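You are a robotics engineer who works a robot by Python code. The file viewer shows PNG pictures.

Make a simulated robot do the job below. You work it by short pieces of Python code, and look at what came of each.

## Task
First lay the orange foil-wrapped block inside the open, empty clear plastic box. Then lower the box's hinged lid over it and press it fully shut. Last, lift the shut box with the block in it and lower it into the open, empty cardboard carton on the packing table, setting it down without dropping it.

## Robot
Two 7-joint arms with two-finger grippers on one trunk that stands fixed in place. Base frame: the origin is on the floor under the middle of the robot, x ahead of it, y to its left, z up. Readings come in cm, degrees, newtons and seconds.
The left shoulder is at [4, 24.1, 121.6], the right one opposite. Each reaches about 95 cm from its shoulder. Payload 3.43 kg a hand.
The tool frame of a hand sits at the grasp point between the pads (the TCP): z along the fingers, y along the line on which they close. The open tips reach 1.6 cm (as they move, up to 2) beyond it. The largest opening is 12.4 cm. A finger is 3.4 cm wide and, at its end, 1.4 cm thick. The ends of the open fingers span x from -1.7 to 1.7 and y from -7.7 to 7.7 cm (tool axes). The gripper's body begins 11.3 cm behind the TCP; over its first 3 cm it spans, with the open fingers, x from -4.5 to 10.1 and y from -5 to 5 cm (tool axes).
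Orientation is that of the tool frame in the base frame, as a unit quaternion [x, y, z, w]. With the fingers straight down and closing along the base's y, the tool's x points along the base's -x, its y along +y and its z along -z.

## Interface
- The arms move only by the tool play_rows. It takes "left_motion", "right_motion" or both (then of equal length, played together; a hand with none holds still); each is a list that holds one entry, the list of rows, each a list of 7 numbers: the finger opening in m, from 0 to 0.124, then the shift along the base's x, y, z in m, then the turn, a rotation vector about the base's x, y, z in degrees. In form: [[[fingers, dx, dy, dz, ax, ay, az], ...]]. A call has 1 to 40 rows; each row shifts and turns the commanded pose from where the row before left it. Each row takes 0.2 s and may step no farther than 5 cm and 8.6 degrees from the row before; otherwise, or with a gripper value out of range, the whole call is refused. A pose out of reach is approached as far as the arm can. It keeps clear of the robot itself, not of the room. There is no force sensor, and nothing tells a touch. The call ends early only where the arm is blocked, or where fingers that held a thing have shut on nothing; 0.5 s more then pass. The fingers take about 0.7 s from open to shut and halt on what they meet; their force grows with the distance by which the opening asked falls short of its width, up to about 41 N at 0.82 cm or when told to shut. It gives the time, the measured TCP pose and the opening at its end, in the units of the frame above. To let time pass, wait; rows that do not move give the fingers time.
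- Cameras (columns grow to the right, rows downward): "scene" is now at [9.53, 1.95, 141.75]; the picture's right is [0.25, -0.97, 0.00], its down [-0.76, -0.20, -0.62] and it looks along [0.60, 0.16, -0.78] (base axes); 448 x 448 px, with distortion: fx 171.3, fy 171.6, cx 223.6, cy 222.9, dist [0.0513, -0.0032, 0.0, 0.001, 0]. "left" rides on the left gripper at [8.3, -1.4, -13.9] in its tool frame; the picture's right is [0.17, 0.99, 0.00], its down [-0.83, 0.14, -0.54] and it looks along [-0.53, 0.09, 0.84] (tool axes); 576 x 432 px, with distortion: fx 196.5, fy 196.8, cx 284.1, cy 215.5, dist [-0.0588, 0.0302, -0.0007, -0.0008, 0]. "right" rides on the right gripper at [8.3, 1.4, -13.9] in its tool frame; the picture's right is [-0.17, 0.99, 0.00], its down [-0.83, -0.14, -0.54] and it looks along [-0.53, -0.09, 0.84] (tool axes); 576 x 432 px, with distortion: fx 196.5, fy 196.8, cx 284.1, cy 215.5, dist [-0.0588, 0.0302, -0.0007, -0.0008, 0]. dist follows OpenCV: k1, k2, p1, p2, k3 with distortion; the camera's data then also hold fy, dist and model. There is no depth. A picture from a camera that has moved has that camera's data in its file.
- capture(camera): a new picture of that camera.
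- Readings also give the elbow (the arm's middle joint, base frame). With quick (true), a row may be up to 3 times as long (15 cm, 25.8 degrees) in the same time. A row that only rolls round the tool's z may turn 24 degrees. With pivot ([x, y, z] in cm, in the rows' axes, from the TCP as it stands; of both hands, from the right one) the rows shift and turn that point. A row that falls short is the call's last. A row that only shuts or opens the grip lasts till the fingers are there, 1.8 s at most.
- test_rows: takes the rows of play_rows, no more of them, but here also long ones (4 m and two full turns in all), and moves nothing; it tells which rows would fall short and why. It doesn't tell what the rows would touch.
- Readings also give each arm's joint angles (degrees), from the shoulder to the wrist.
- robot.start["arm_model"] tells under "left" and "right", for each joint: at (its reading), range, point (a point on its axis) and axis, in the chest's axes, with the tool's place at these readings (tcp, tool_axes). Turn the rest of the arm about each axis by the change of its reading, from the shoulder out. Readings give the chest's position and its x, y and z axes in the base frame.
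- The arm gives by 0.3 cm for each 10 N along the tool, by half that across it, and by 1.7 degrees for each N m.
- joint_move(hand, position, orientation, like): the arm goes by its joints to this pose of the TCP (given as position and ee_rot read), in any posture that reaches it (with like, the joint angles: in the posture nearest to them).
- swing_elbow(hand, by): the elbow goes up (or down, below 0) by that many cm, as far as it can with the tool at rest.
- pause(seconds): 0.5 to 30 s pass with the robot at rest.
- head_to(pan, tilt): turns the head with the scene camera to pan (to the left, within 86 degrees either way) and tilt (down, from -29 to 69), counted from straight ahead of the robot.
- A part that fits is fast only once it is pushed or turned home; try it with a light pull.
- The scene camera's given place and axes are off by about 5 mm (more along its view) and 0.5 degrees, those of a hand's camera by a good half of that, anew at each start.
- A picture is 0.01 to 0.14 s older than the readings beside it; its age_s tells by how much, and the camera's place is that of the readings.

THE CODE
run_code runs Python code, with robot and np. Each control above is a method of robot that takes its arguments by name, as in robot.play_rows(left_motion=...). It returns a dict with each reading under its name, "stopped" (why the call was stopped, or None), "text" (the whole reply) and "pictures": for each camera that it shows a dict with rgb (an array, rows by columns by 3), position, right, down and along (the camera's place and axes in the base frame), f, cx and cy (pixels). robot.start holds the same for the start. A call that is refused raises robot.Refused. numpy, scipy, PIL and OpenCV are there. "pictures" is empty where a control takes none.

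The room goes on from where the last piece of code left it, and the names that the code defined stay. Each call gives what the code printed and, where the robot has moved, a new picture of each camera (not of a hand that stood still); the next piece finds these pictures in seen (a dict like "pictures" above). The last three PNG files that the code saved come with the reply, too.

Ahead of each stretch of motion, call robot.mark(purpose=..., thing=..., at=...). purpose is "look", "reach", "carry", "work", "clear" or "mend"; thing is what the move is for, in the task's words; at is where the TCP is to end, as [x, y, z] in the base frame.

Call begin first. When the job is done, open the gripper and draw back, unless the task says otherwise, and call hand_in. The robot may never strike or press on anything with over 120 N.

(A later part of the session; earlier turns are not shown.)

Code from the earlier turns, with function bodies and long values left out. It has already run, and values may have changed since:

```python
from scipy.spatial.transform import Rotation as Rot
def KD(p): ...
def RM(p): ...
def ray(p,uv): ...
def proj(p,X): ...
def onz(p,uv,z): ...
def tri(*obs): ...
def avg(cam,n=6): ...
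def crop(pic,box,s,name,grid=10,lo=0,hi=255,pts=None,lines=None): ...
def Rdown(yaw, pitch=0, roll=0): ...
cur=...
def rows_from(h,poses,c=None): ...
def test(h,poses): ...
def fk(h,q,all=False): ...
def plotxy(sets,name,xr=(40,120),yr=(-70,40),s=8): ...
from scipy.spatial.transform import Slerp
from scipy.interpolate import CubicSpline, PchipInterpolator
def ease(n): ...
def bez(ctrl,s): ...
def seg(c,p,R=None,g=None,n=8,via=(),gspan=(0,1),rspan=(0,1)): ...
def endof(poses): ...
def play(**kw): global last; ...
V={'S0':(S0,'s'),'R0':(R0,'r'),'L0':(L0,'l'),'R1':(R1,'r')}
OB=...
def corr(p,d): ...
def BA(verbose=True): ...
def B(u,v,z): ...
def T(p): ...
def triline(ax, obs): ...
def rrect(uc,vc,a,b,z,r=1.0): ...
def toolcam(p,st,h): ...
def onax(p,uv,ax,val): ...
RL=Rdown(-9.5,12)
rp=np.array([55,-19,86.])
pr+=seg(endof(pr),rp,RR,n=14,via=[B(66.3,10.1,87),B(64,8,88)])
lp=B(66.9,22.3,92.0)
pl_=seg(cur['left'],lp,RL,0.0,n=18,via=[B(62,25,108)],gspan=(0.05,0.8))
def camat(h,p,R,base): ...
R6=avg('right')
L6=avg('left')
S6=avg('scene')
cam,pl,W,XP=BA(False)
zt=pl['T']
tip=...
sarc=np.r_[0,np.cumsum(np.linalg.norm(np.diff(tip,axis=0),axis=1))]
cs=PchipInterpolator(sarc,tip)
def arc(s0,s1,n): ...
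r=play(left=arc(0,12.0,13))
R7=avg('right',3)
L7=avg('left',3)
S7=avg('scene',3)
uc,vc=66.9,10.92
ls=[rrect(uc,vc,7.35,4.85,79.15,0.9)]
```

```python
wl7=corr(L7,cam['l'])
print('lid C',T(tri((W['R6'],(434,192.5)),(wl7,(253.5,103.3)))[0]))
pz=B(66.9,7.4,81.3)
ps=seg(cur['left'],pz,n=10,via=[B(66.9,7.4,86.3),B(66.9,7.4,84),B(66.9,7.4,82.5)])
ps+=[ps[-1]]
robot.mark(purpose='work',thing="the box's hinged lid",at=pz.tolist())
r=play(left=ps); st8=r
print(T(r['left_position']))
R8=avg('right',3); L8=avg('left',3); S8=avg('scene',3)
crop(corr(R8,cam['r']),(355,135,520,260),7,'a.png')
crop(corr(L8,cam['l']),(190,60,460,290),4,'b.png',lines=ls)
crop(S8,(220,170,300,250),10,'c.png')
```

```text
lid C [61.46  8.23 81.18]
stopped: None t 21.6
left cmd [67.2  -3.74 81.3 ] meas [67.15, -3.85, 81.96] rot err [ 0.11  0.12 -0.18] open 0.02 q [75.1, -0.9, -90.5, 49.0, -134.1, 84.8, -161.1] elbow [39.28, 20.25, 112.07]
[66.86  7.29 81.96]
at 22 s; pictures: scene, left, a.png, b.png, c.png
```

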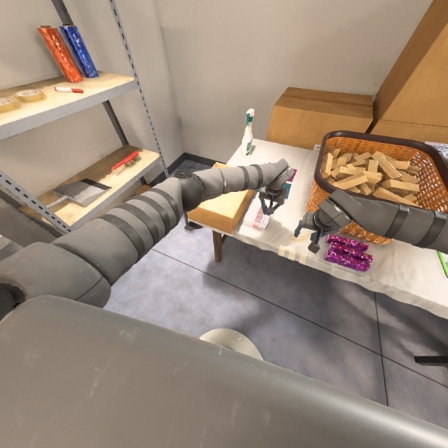

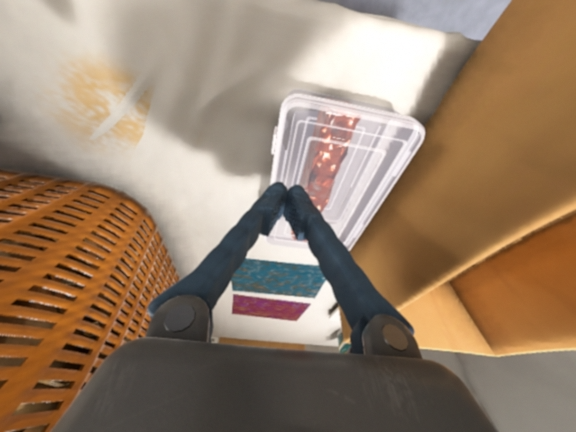

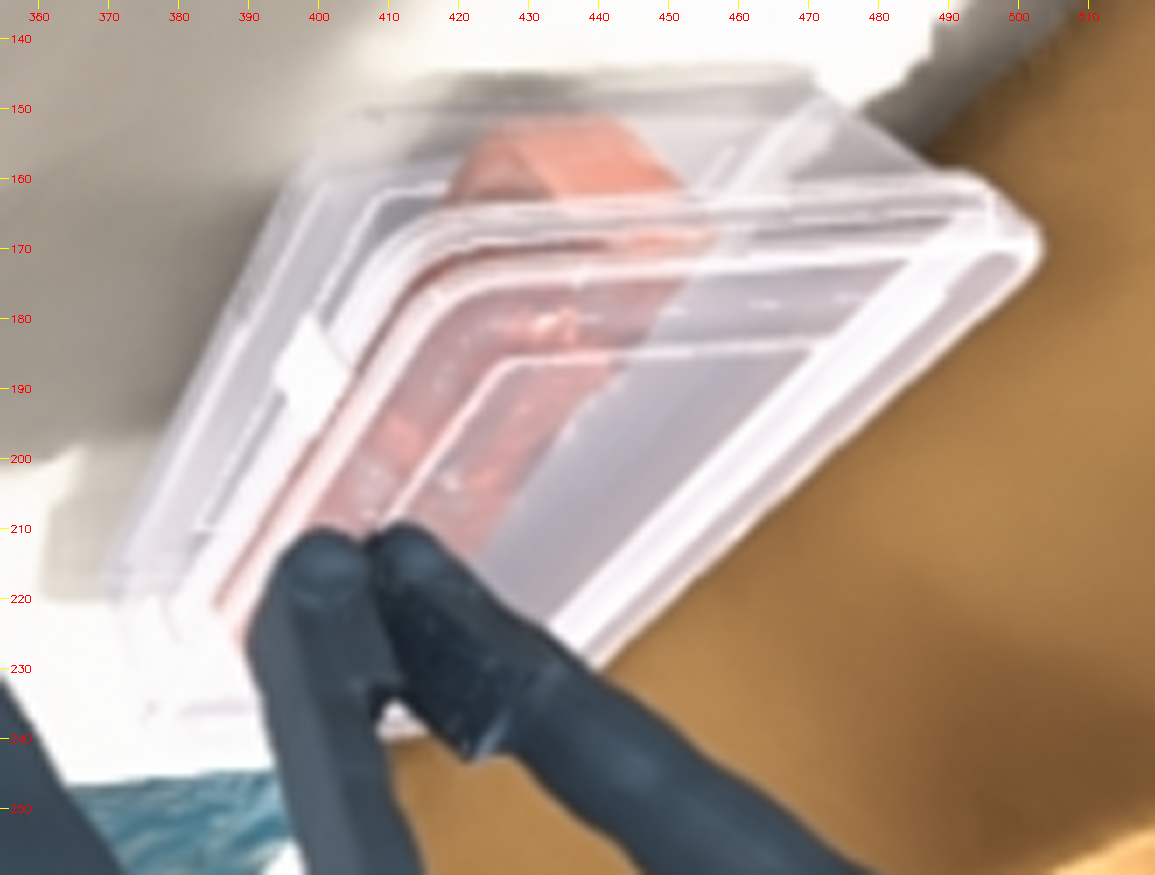

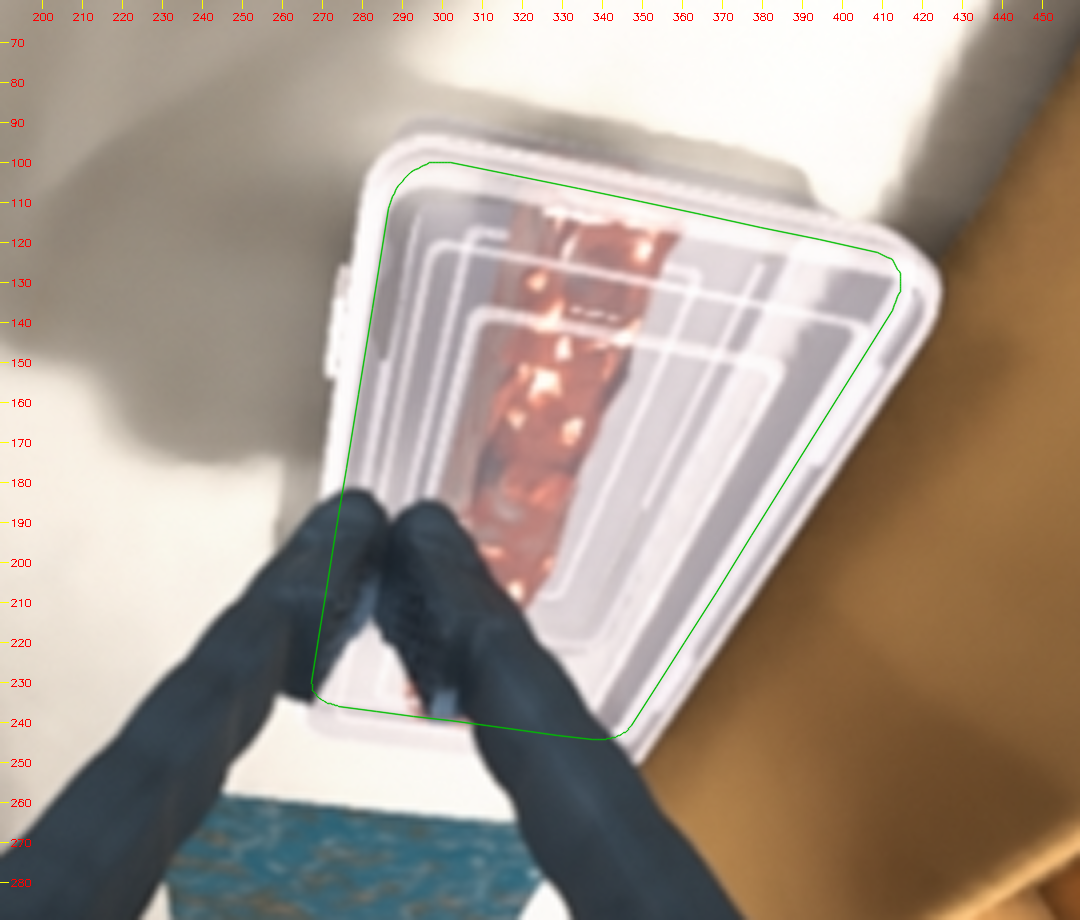

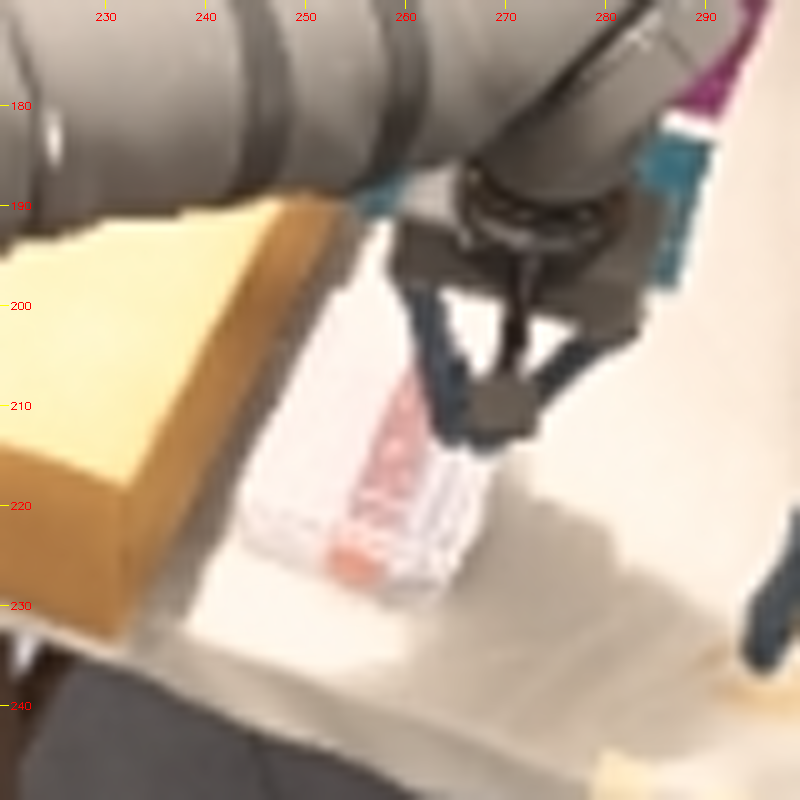

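```python
wl8=corr(L8,cam['l'])
for n,a,b in(('C',(426.3,186.3),(309,137.7)),('B',(473.5,183.3),(385,151.3))):
    X,e=tri((W['R6'],a),(wl8,b)); print(n,T(X),e)
print('botNR',T(tri((W['R6'],(408.3,162)),(wl8,(307,117)))[0]))
for z in(80.3,):
    print([T(onz(W['R6'],uv,z)) for uv in[(430,186),(465,183.8),(430,173.3),(485,170)]])
    print([T(onz(wl8,uv,z)) for uv in[(315,138.2),(375,149.3),(279.5,115),(270,180),(418,148),(356,238.5)]])
print([T(onz(W['R6'],uv,78.9)) for uv in[(430,164),(485,161)]])
```

```text
C [61.63  7.98 79.97] [[-0.4, 0.4], [0.6, -0.6]]
B [61.56 13.83 80.03] [[-0.2, 0.1], [0.3, -0.2]]
botNR [61.8   8.11 75.  ]
[array([61.21,  8.09, 80.3 ]), array([61.24, 12.4 , 80.3 ]), array([59.18,  6.95, 80.3 ]), array([59.25, 13.2 , 80.3 ])]
[array([61.5 ,  8.33, 80.3 ]), array([61.47, 12.86, 80.3 ]), array([60.41,  5.62, 80.3 ]), array([65.64,  5.6 , 80.3 ]), array([60.77, 15.88, 80.3 ]), array([71.44, 15.77, 80.3 ])]
[array([59.06,  7.62, 78.9 ]), array([59.16, 14.11, 78.9 ])]
at 22 s; pictures: none, as the robot has not moved
```

```python
hp=B(66.85,10.7,82.9)
ps=seg(cur['left'],hp,g=12.4,n=11,via=[B(66.9,7.4,85.5),B(66.85,10.7,85.5)],gspan=(0.15,0.9))
robot.mark(purpose='reach',thing="shut clear plastic box",at=B(66.85,10.75,79.2).tolist())
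r=play(left=ps); st9=r
print(T(r['left_position']))
R9=avg('right',4); L9=avg('left',4); S9=avg('scene',3)
wl9=corr(L9,cam['l'])
crop(corr(R9,cam['r']),(355,135,540,280),6,'a.png')
crop(wl9,(170,60,420,280),5,'b.png',lines=[rrect(66.9,10.75,7.75,5.2,80.2,1.2)])
crop(S9,(220,170,300,250),10,'c.png')
```

```text
stopped: None t 24.3
left cmd [67.7  -0.48 82.9 ] meas [67.69, -0.53, 82.9] rot err [ 0.08  0.01 -0.07] open 12.34 q [75.7, 4.3, -89.4, 54.3, -134.9, 86.2, -161.9] elbow [39.51, 23.91, 112.61]
[66.85 10.65 82.9 ]
at 24 s; pictures: scene, left, a.png, b.png, c.png
```

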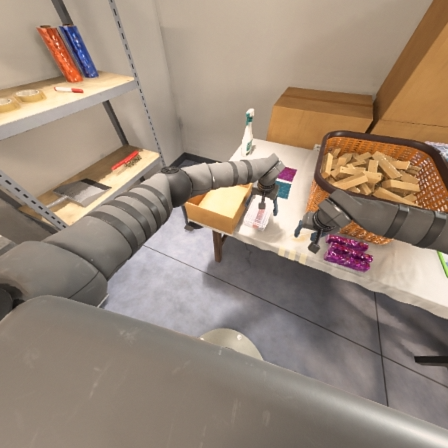

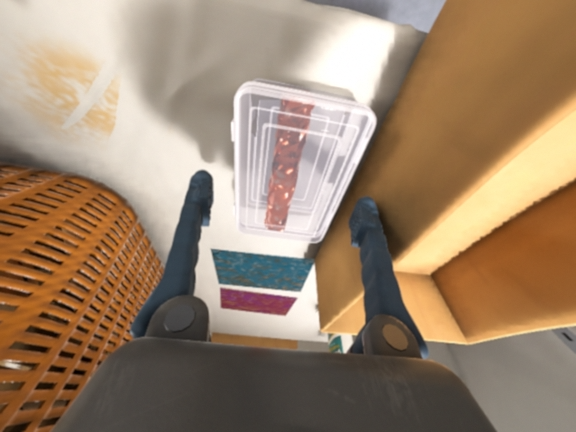

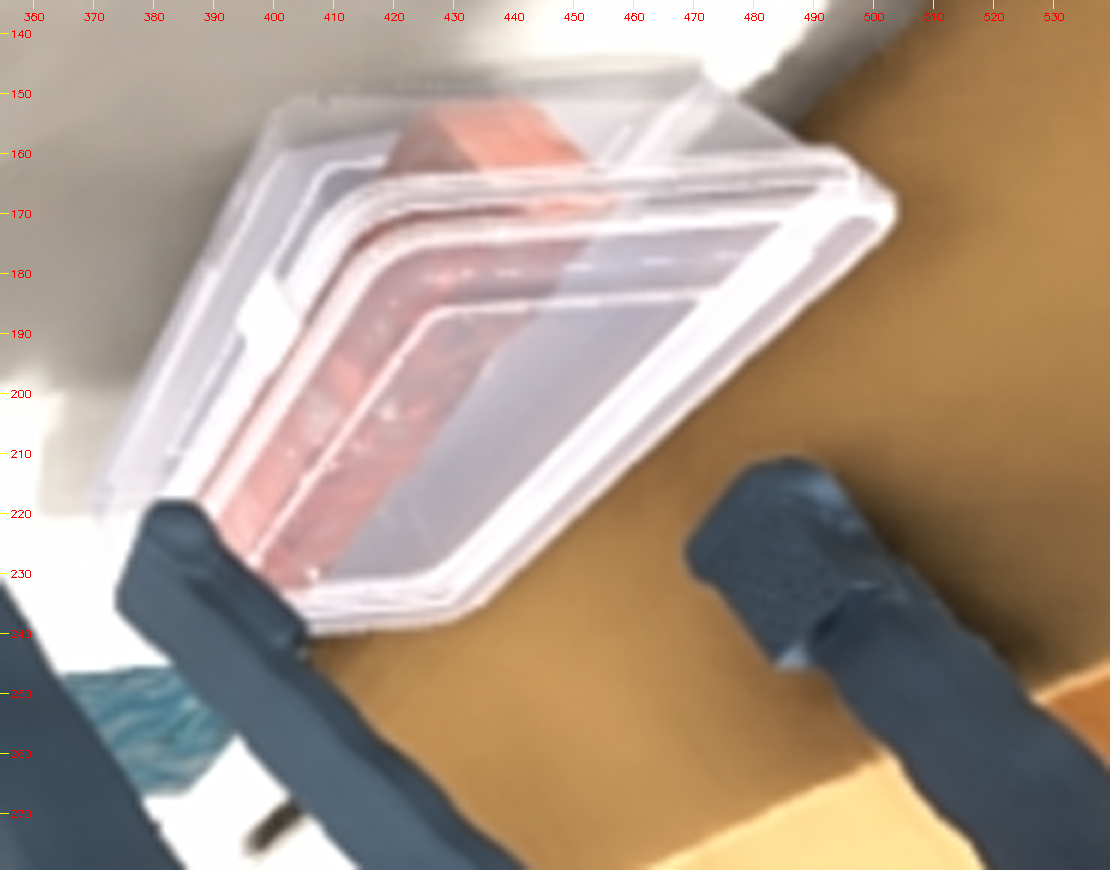

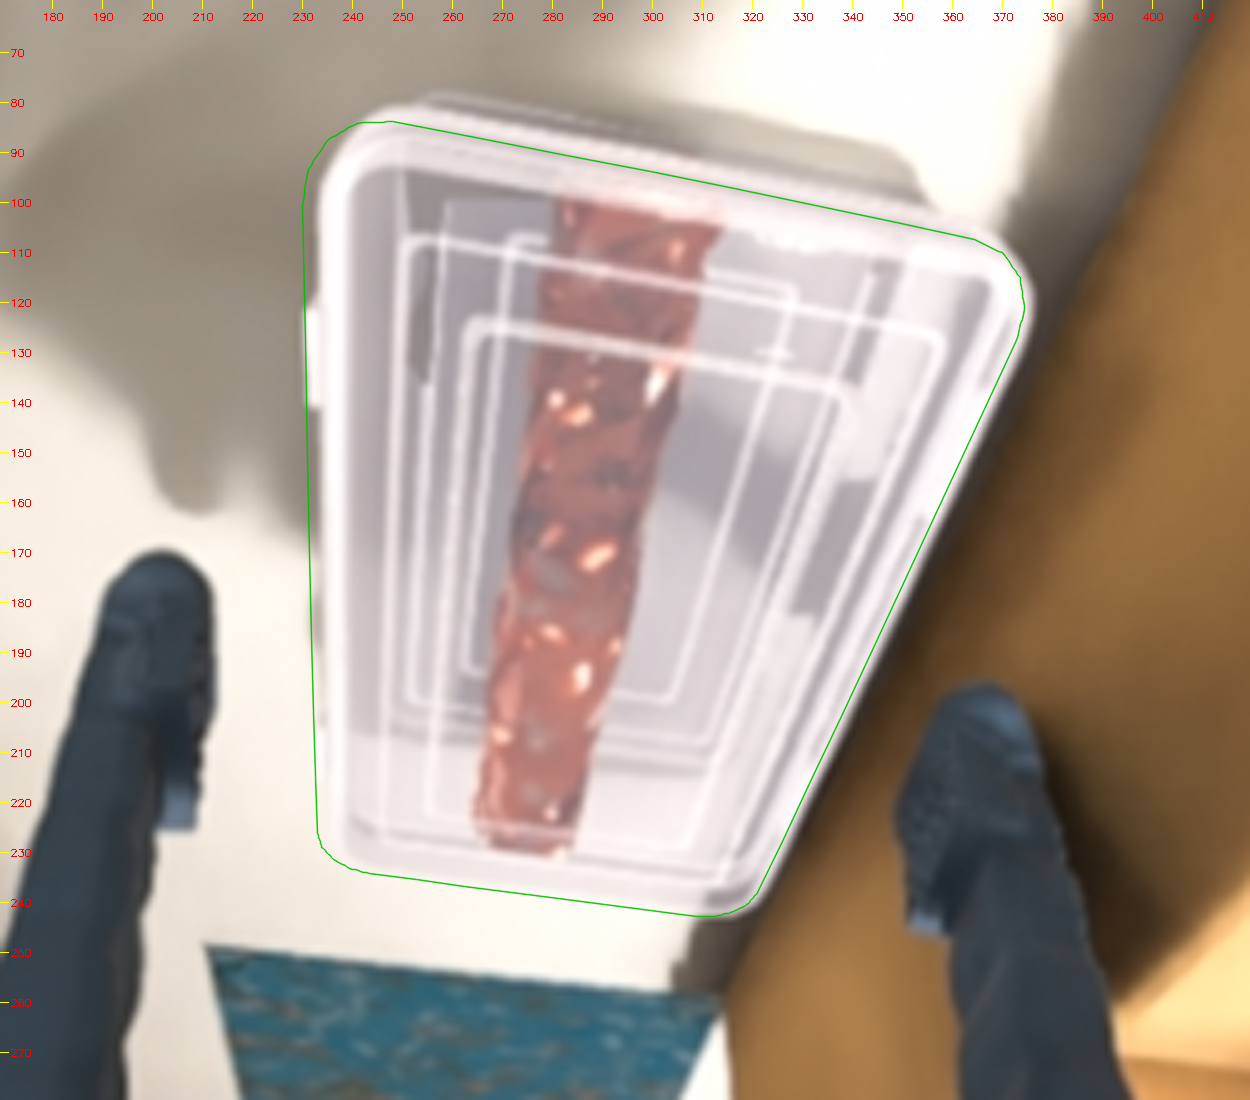

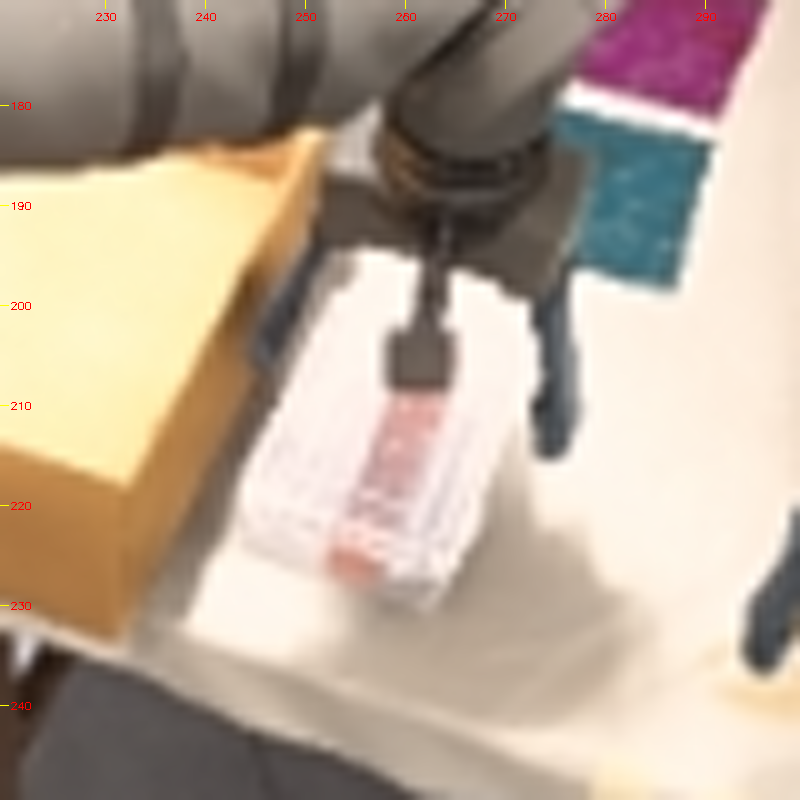

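```python
t9=toolcam(wl9,st9,'left'); print(t9['position'])
print('pads',onax(t9,(208.6,225.3),0,-1.3),onax(t9,(351.3,245),0,-1.3))
print('lid edges',[T(onz(wl9,uv,80.1)) for uv in[(233.2,108),(234.3,160),(235,220),(369.5,140),(350,182.5),(327,231)]])
print('lid rect',[T(onz(wl9,uv,80.05)) for uv in[(263.5,124.5),(340.5,138.5),(255.5,222),(306,229)]])
print('block',[T(onz(wl9,uv,79.0)) for uv in[(297,101),(274,230)]])
gp=B(66.9,10.85,77.7)
for yaw,pit,u,v in[(-9.5,12,66,29),(-7,12,67,30),(-5,12,67.5,30.5),(-3,12,68,30.8),(0,12,68,30.8)]:
    Rr=Rdown(yaw,pit)
    ps=[(gp,RL,11)]+seg(dict(p=gp,R=RL,g=11),B(u,v,88),Rr,n=20,via=[B(66.9,10.5,100),B(66.9,12,98),B(u,v,100)])+[(B(u,v,82),Rr,11),(B(u,v,78),Rr,11),(B(u-1,v,88),Rr,11),(B(u-5,v,98),Rr,11)]
    print(yaw,u,v,end=' '); test('left',ps)
```

```text
[  8.13953059  -1.52613418 -14.1441368 ]
pads [-1.3  -5.68 -2.25] [-1.3   5.54 -2.32]
lid edges [array([60.83,  5.75, 80.1 ]), array([64.98,  5.8 , 80.1 ]), array([72.48,  5.78, 80.1 ]), array([61.28, 16.19, 80.1 ]), array([65.33, 16.25, 80.1 ]), array([72.21, 16.31, 80.1 ])]
lid rect [array([61.63,  7.98, 80.05]), array([61.62, 13.96, 80.05]), array([72.4 ,  8.06, 80.05]), array([72.41, 13.87, 80.05])]
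block [array([59.9 , 10.18, 79.  ]), array([74.55, 10.36, 79.  ])]
-9.5 66 29 every row is in reach
-7 67 30 every row is in reach
-5 67.5 30.5 every row is in reach
-3 68 30.8 every row is in reach
0 68 30.8 every row is in reach
at 24 s; pictures: scene
```

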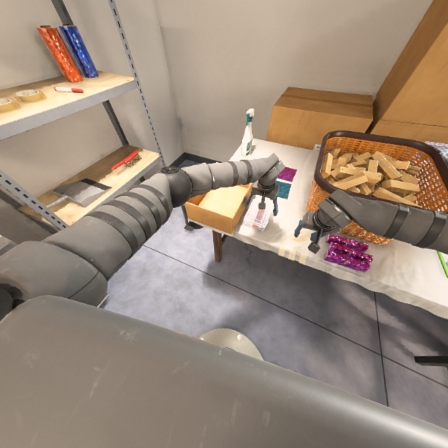

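```python
print('carton far bottom',T(onz(wl9,(314,259),zt)),'top',T(onz(wl9,(320.5,332),87)))
gp=B(66.95,11.0,77.75)
ps=seg(cur['left'],gp,n=8,via=[B(66.95,11.0,81.5)])
robot.mark(purpose='reach',thing="shut clear plastic box",at=gp.tolist())
r=play(left=ps); st10=r
print(T(r['left_position']))
R10=avg('right',3); L10=avg('left',3); S10=avg('scene',3)
wl10=corr(L10,cam['l'])
crop(corr(R10,cam['r']),(345,135,540,280),6,'a.png')
crop(wl10,(170,80,430,300),4,'b.png',lines=[rrect(66.95,11.0,7.75,5.22,80.1,1.2)])
```

```text
carton far bottom [85.77 18.93 74.99] top [86.18 19.16 87.  ]
stopped: None t 26.3
left cmd [67.85 -0.2  77.75] meas [67.88, -0.14, 77.66] rot err [0.07 0.01 0.05] open 12.34 q [72.4, 2.0, -92.6, 47.8, -131.6, 78.8, -161.7] elbow [38.7, 22.5, 110.12]
[66.97 11.07 77.66]
at 26 s; pictures: scene, left, a.png, b.png
```

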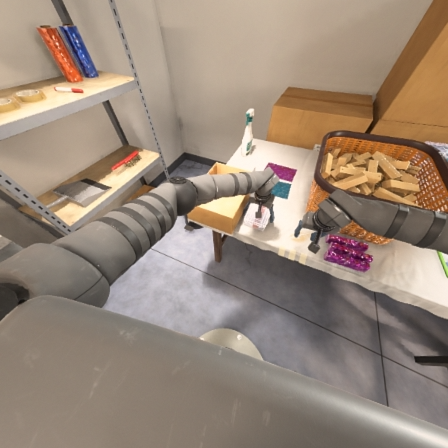

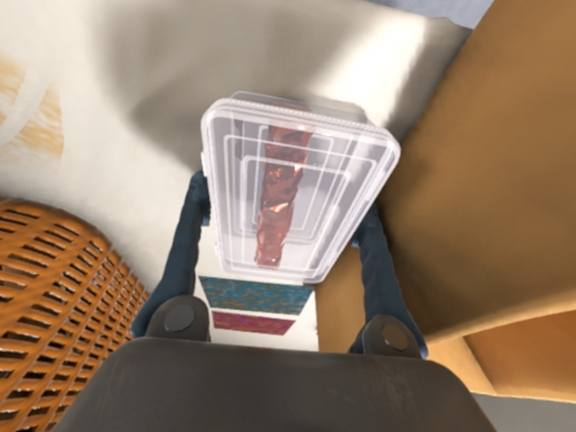

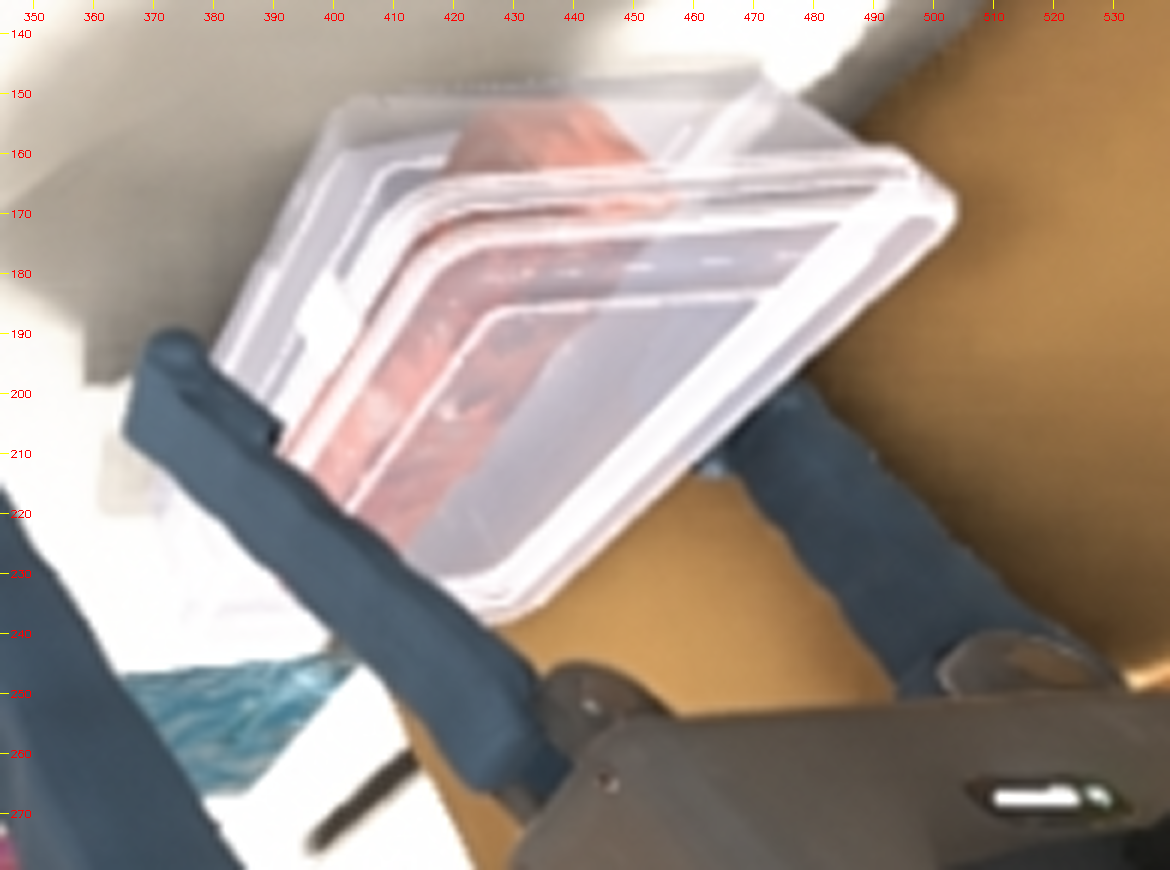

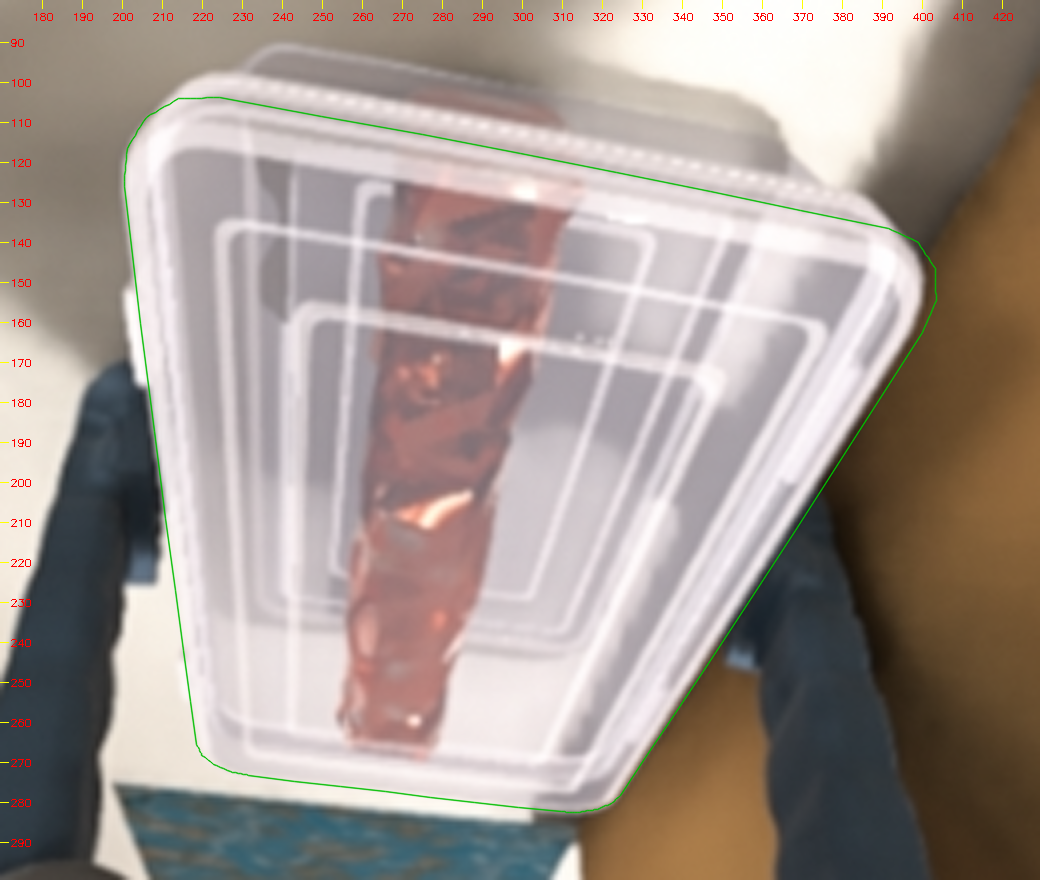

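```python
r=play(left=[(gp,RL,10.9),(gp,RL,10.9)]); st11=r
R11=avg('right',3); L11=avg('left',3)
wl11=corr(L11,cam['l'])
crop(corr(R11,cam['r']),(345,135,540,280),6,'a.png')
crop(wl11,(170,80,430,300),4,'b.png')
```

```text
stopped: None t 27.3
left cmd [67.85 -0.2  77.75] meas [67.86, -0.14, 77.61] rot err [ 0.08  0.01 -0.07] open 11.6 q [72.3, 2.0, -92.6, 47.8, -131.6, 78.8, -161.7] elbow [38.7, 22.5, 110.12]
at 27 s; pictures: scene, left, a.png, b.png
```

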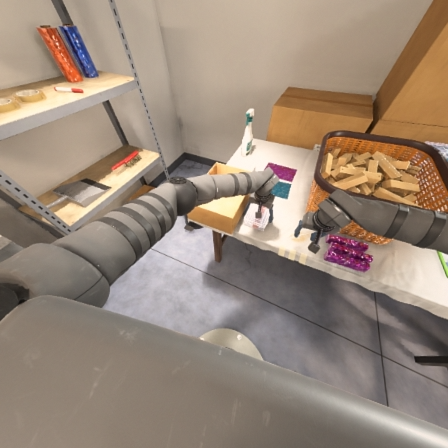

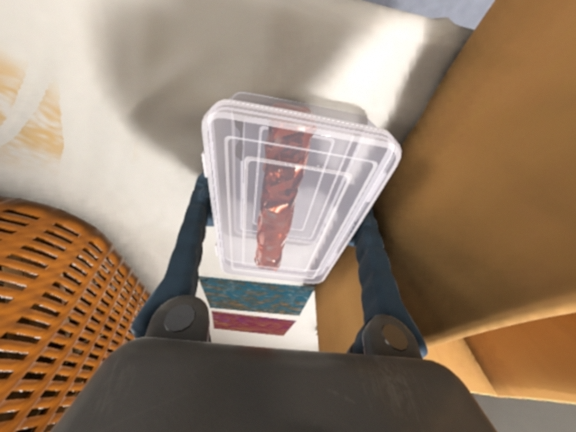

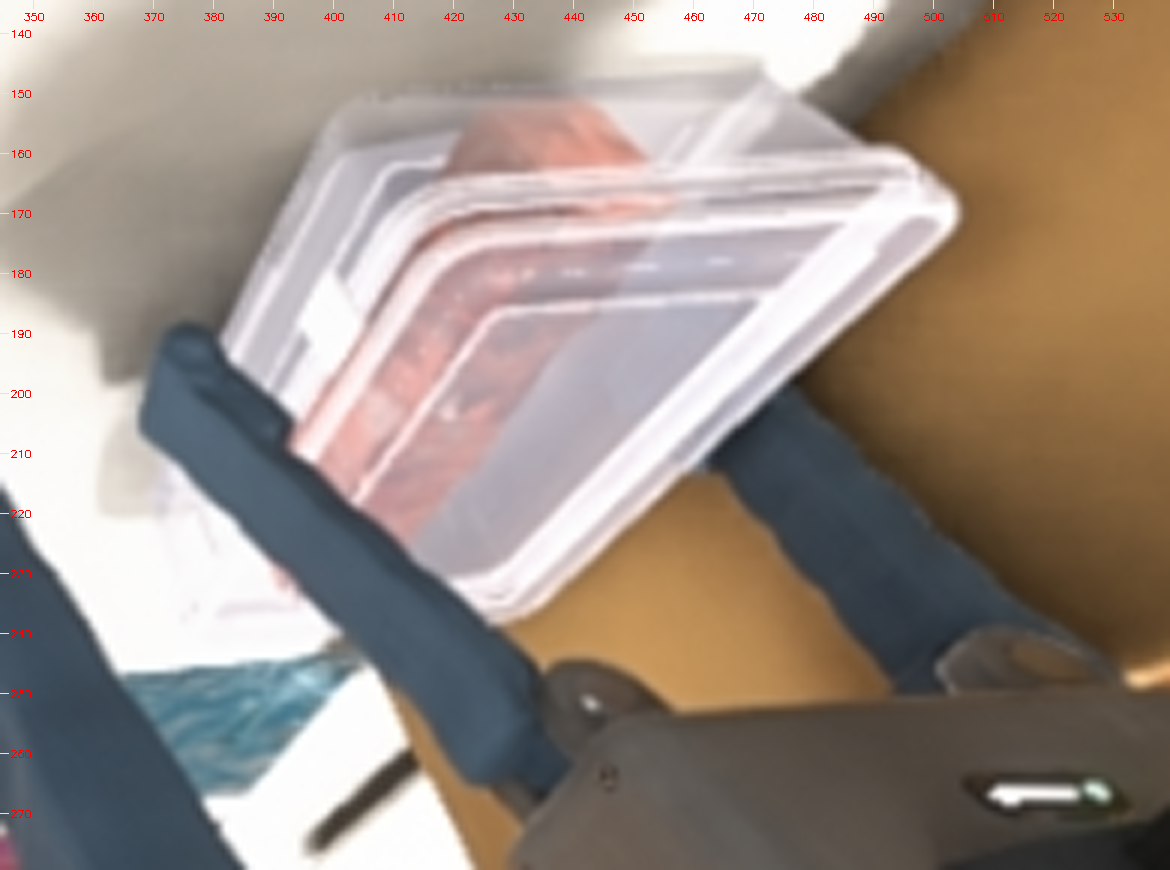

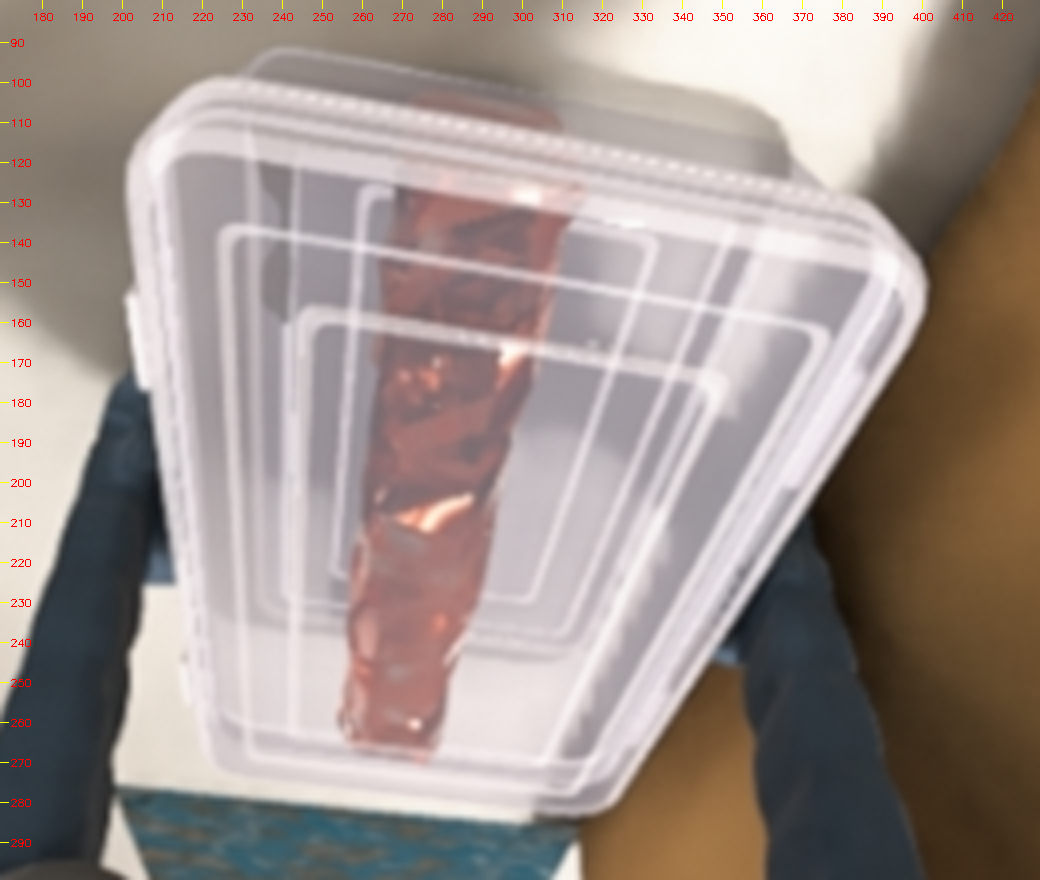

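```python
dest=B(67.5,30.3,78.1)
robot.mark(purpose='carry',thing="shut clear plastic box with the block",at=dest.tolist())
r=play(left=seg(cur['left'],B(66.95,10.8,81.5),n=5)); st12=r
R12=avg('right',2); L12=avg('left',2)
crop(corr(R12,cam['r']),(345,135,576,300),5,'a.png')
crop(corr(L12,cam['l']),(170,80,430,300),4,'b.png')
RD=Rdown(-6.5,12)
way=np.array([(66.95,10.8,81.5),(66.9,10.7,86),(66.8,11.2,90),(66.8,13.5,92.6),(66.8,17.5,93.4),(66.9,23.5,93.4),(67.2,27.8,92.5),(67.45,29.9,89.8),(67.5,30.3,85.5),(67.5,30.3,80.0)])
sw=np.r_[0,np.cumsum(np.linalg.norm(np.diff(way,axis=0),axis=1))]; cw=PchipInterpolator(sw/sw[-1],way); sl=Slerp([0,1],Rot.concatenate([RL,RD]))
carry=[(B(*cw(s)),sl(np.clip((s-.25)/.35,0,1)),10.9) for s in ease(24)]
test('left',carry+[(dest,RD,10.9)])
```

```text
stopped: None t 28.8
left cmd [67.81 -0.4  81.5 ] meas [67.76, -0.43, 81.48] rot err [ 0.08  0.01 -0.07] open 11.6 q [76.1, 3.9, -93.1, 52.9, -130.9, 82.5, -160.6] elbow [39.29, 23.69, 112.82]
every row is in reach
at 29 s; pictures: scene, left, a.png, b.png
```

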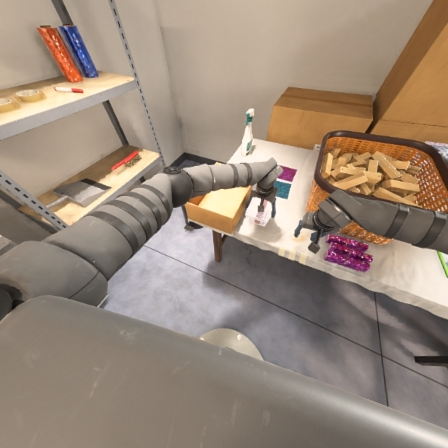

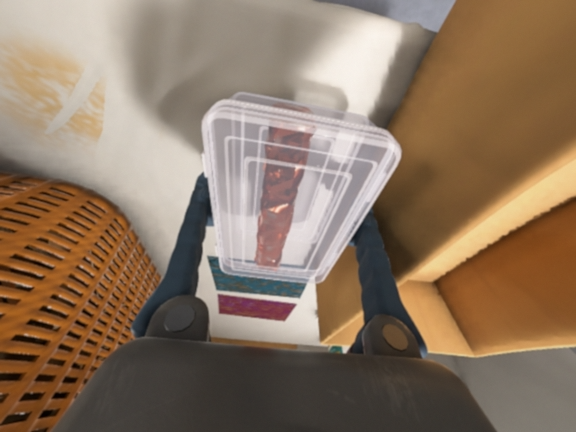

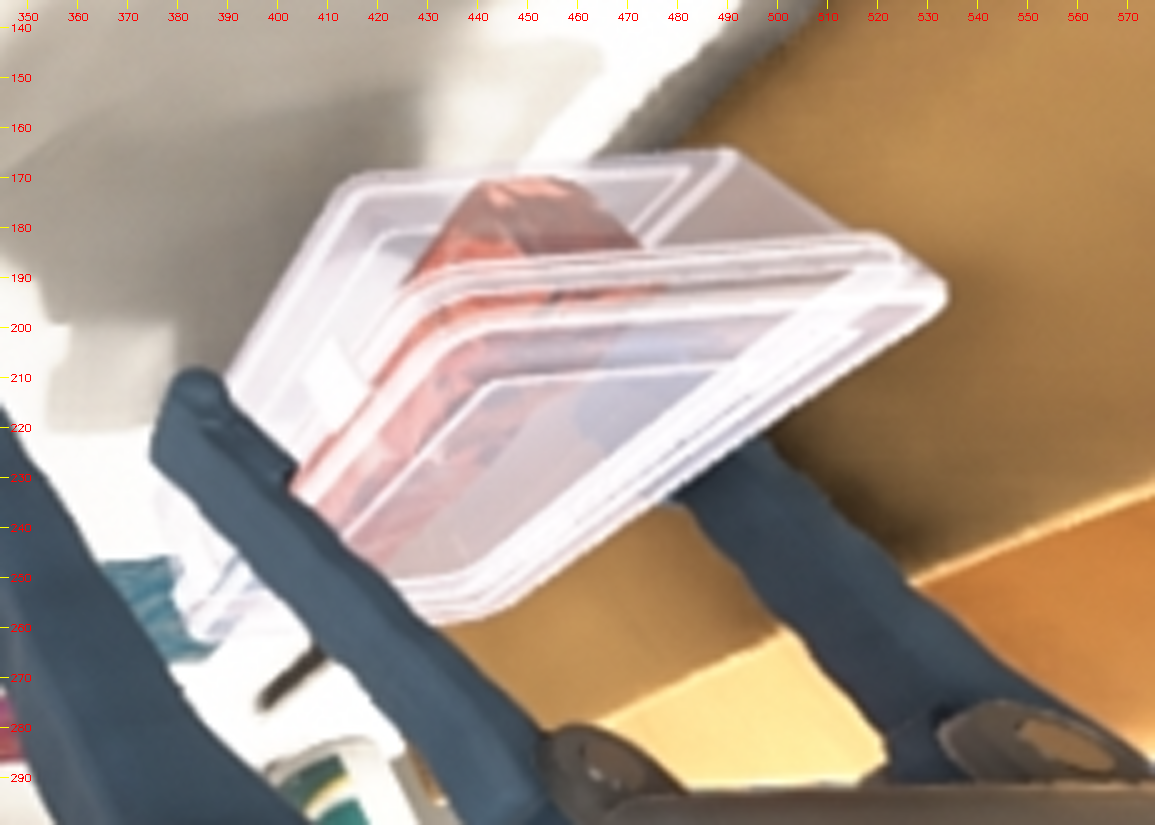

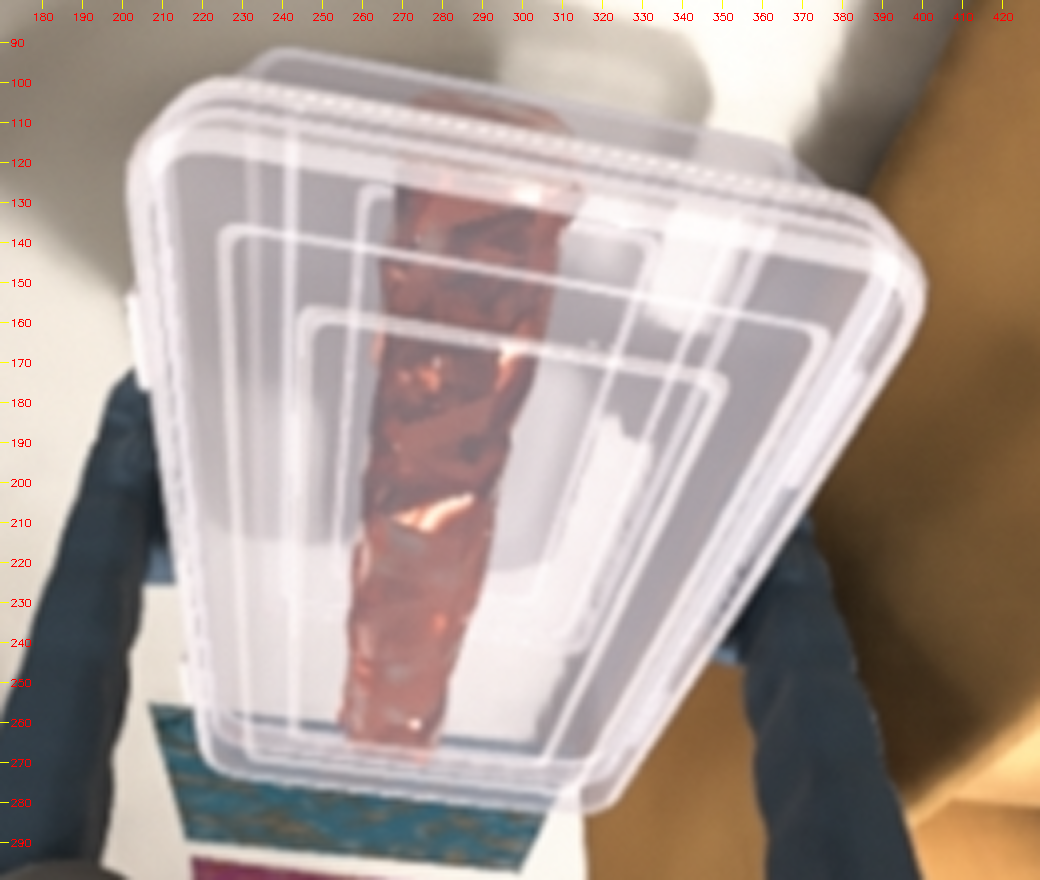

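```python
r=play(left=carry); st13=r
print(T(r['left_position']))
L13=avg('left',2); S13=avg('scene',2); wl13=corr(L13,cam['l'])
crop(wl13,(170,80,430,300),4,'a.png')
crop(S13,(170,140,280,250),8,'b.png')
print('carton floor far-left',T(tri((W['L6'],(362,232)),(W['L0'],(269,271.5)),(W['S0'],(217.2,179.5)))[0]))
```

```text
stopped: None t 34.0
left cmd [71.58 18.74 80.  ] meas [71.53, 18.72, 80.01] rot err [-0.12  0.05  0.03] open 11.6 q [75.6, 21.5, -93.0, 54.1, -123.6, 76.6, -172.3] elbow [38.19, 34.47, 112.65]
[67.46 30.27 80.01]
carton floor far-left [85.07 41.8  75.98]
at 34 s; pictures: scene, left, a.png, b.png
```

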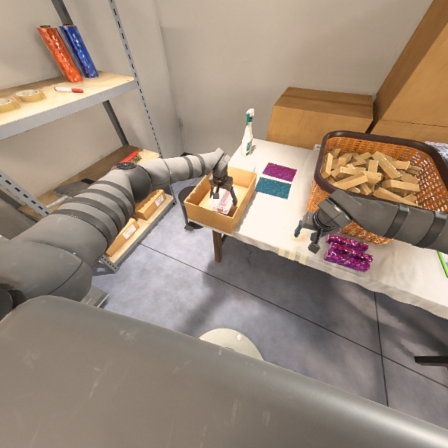

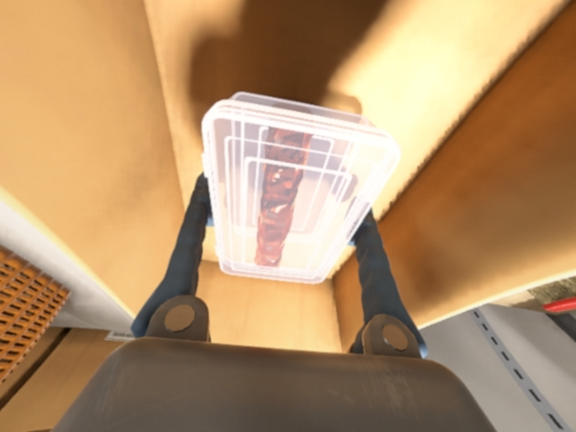

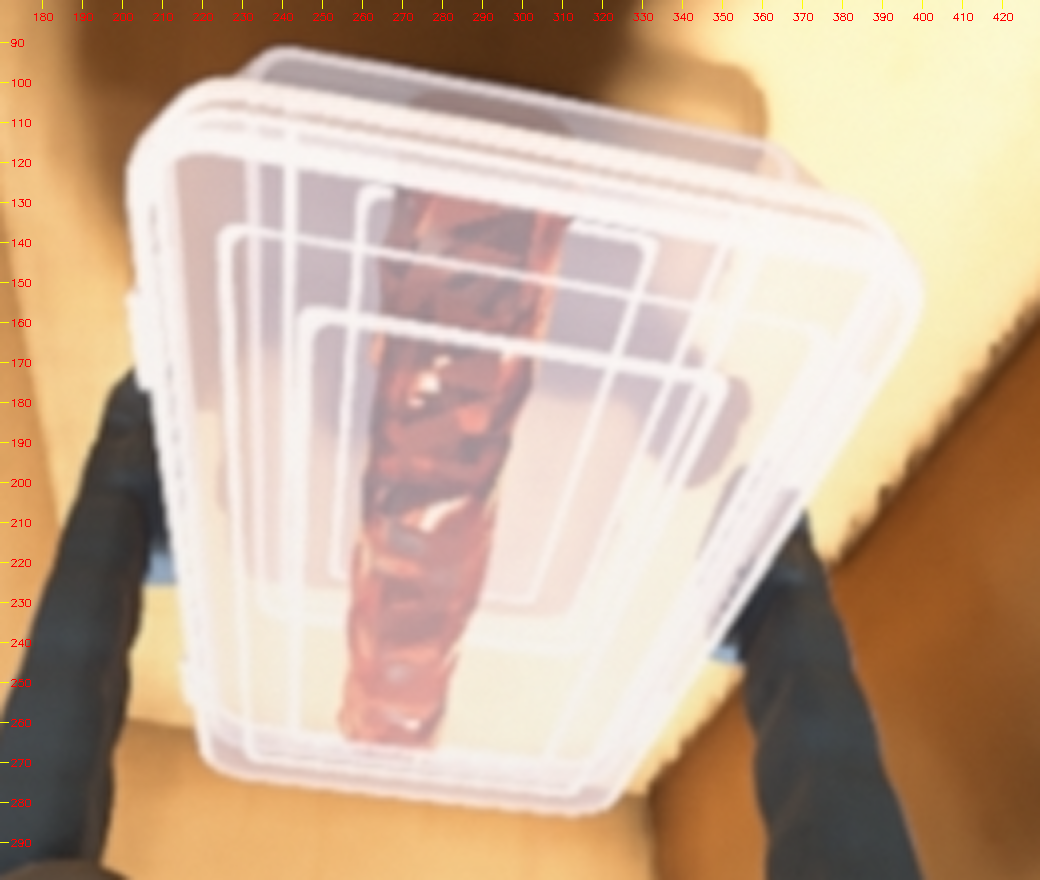

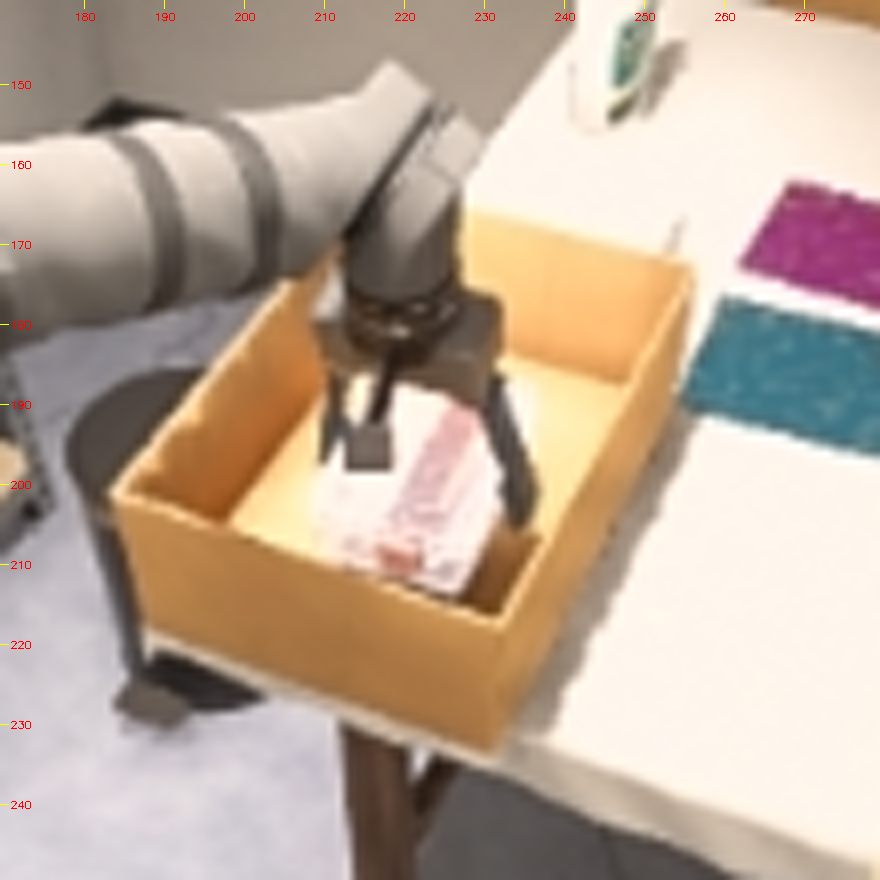

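```python
dest=B(67.5,30.3,78.0)
robot.mark(purpose='carry',thing="shut clear plastic box with the block",at=dest.tolist())
r=play(left=seg(cur['left'],dest,n=6)); st14=r
print(T(r['left_position']))
L14=avg('left',2); S14=avg('scene',2); wl14=corr(L14,cam['l'])
crop(wl14,(170,80,430,300),4,'a.png')
crop(S14,(170,140,280,250),8,'b.png')
print(L14['position']-L13['position'], fk('left',st14['left_joint angles'])[0]-fk('left',st13['left_joint angles'])[0])
```

```text
stopped: None t 35.6
left cmd [71.58 18.74 78.  ] meas [71.53, 18.64, 78.14] rot err [-0.12  0.05  0.03] open 11.6 q [73.9, 20.3, -93.0, 51.7, -123.5, 74.7, -172.4] elbow [38.0, 33.94, 111.44]
[67.47 30.19 78.14]
[ 0.04 -0.17 -1.78] [-0.03303283 -0.06615441 -1.94753455]
at 36 s; pictures: scene, left, a.png, b.png
```

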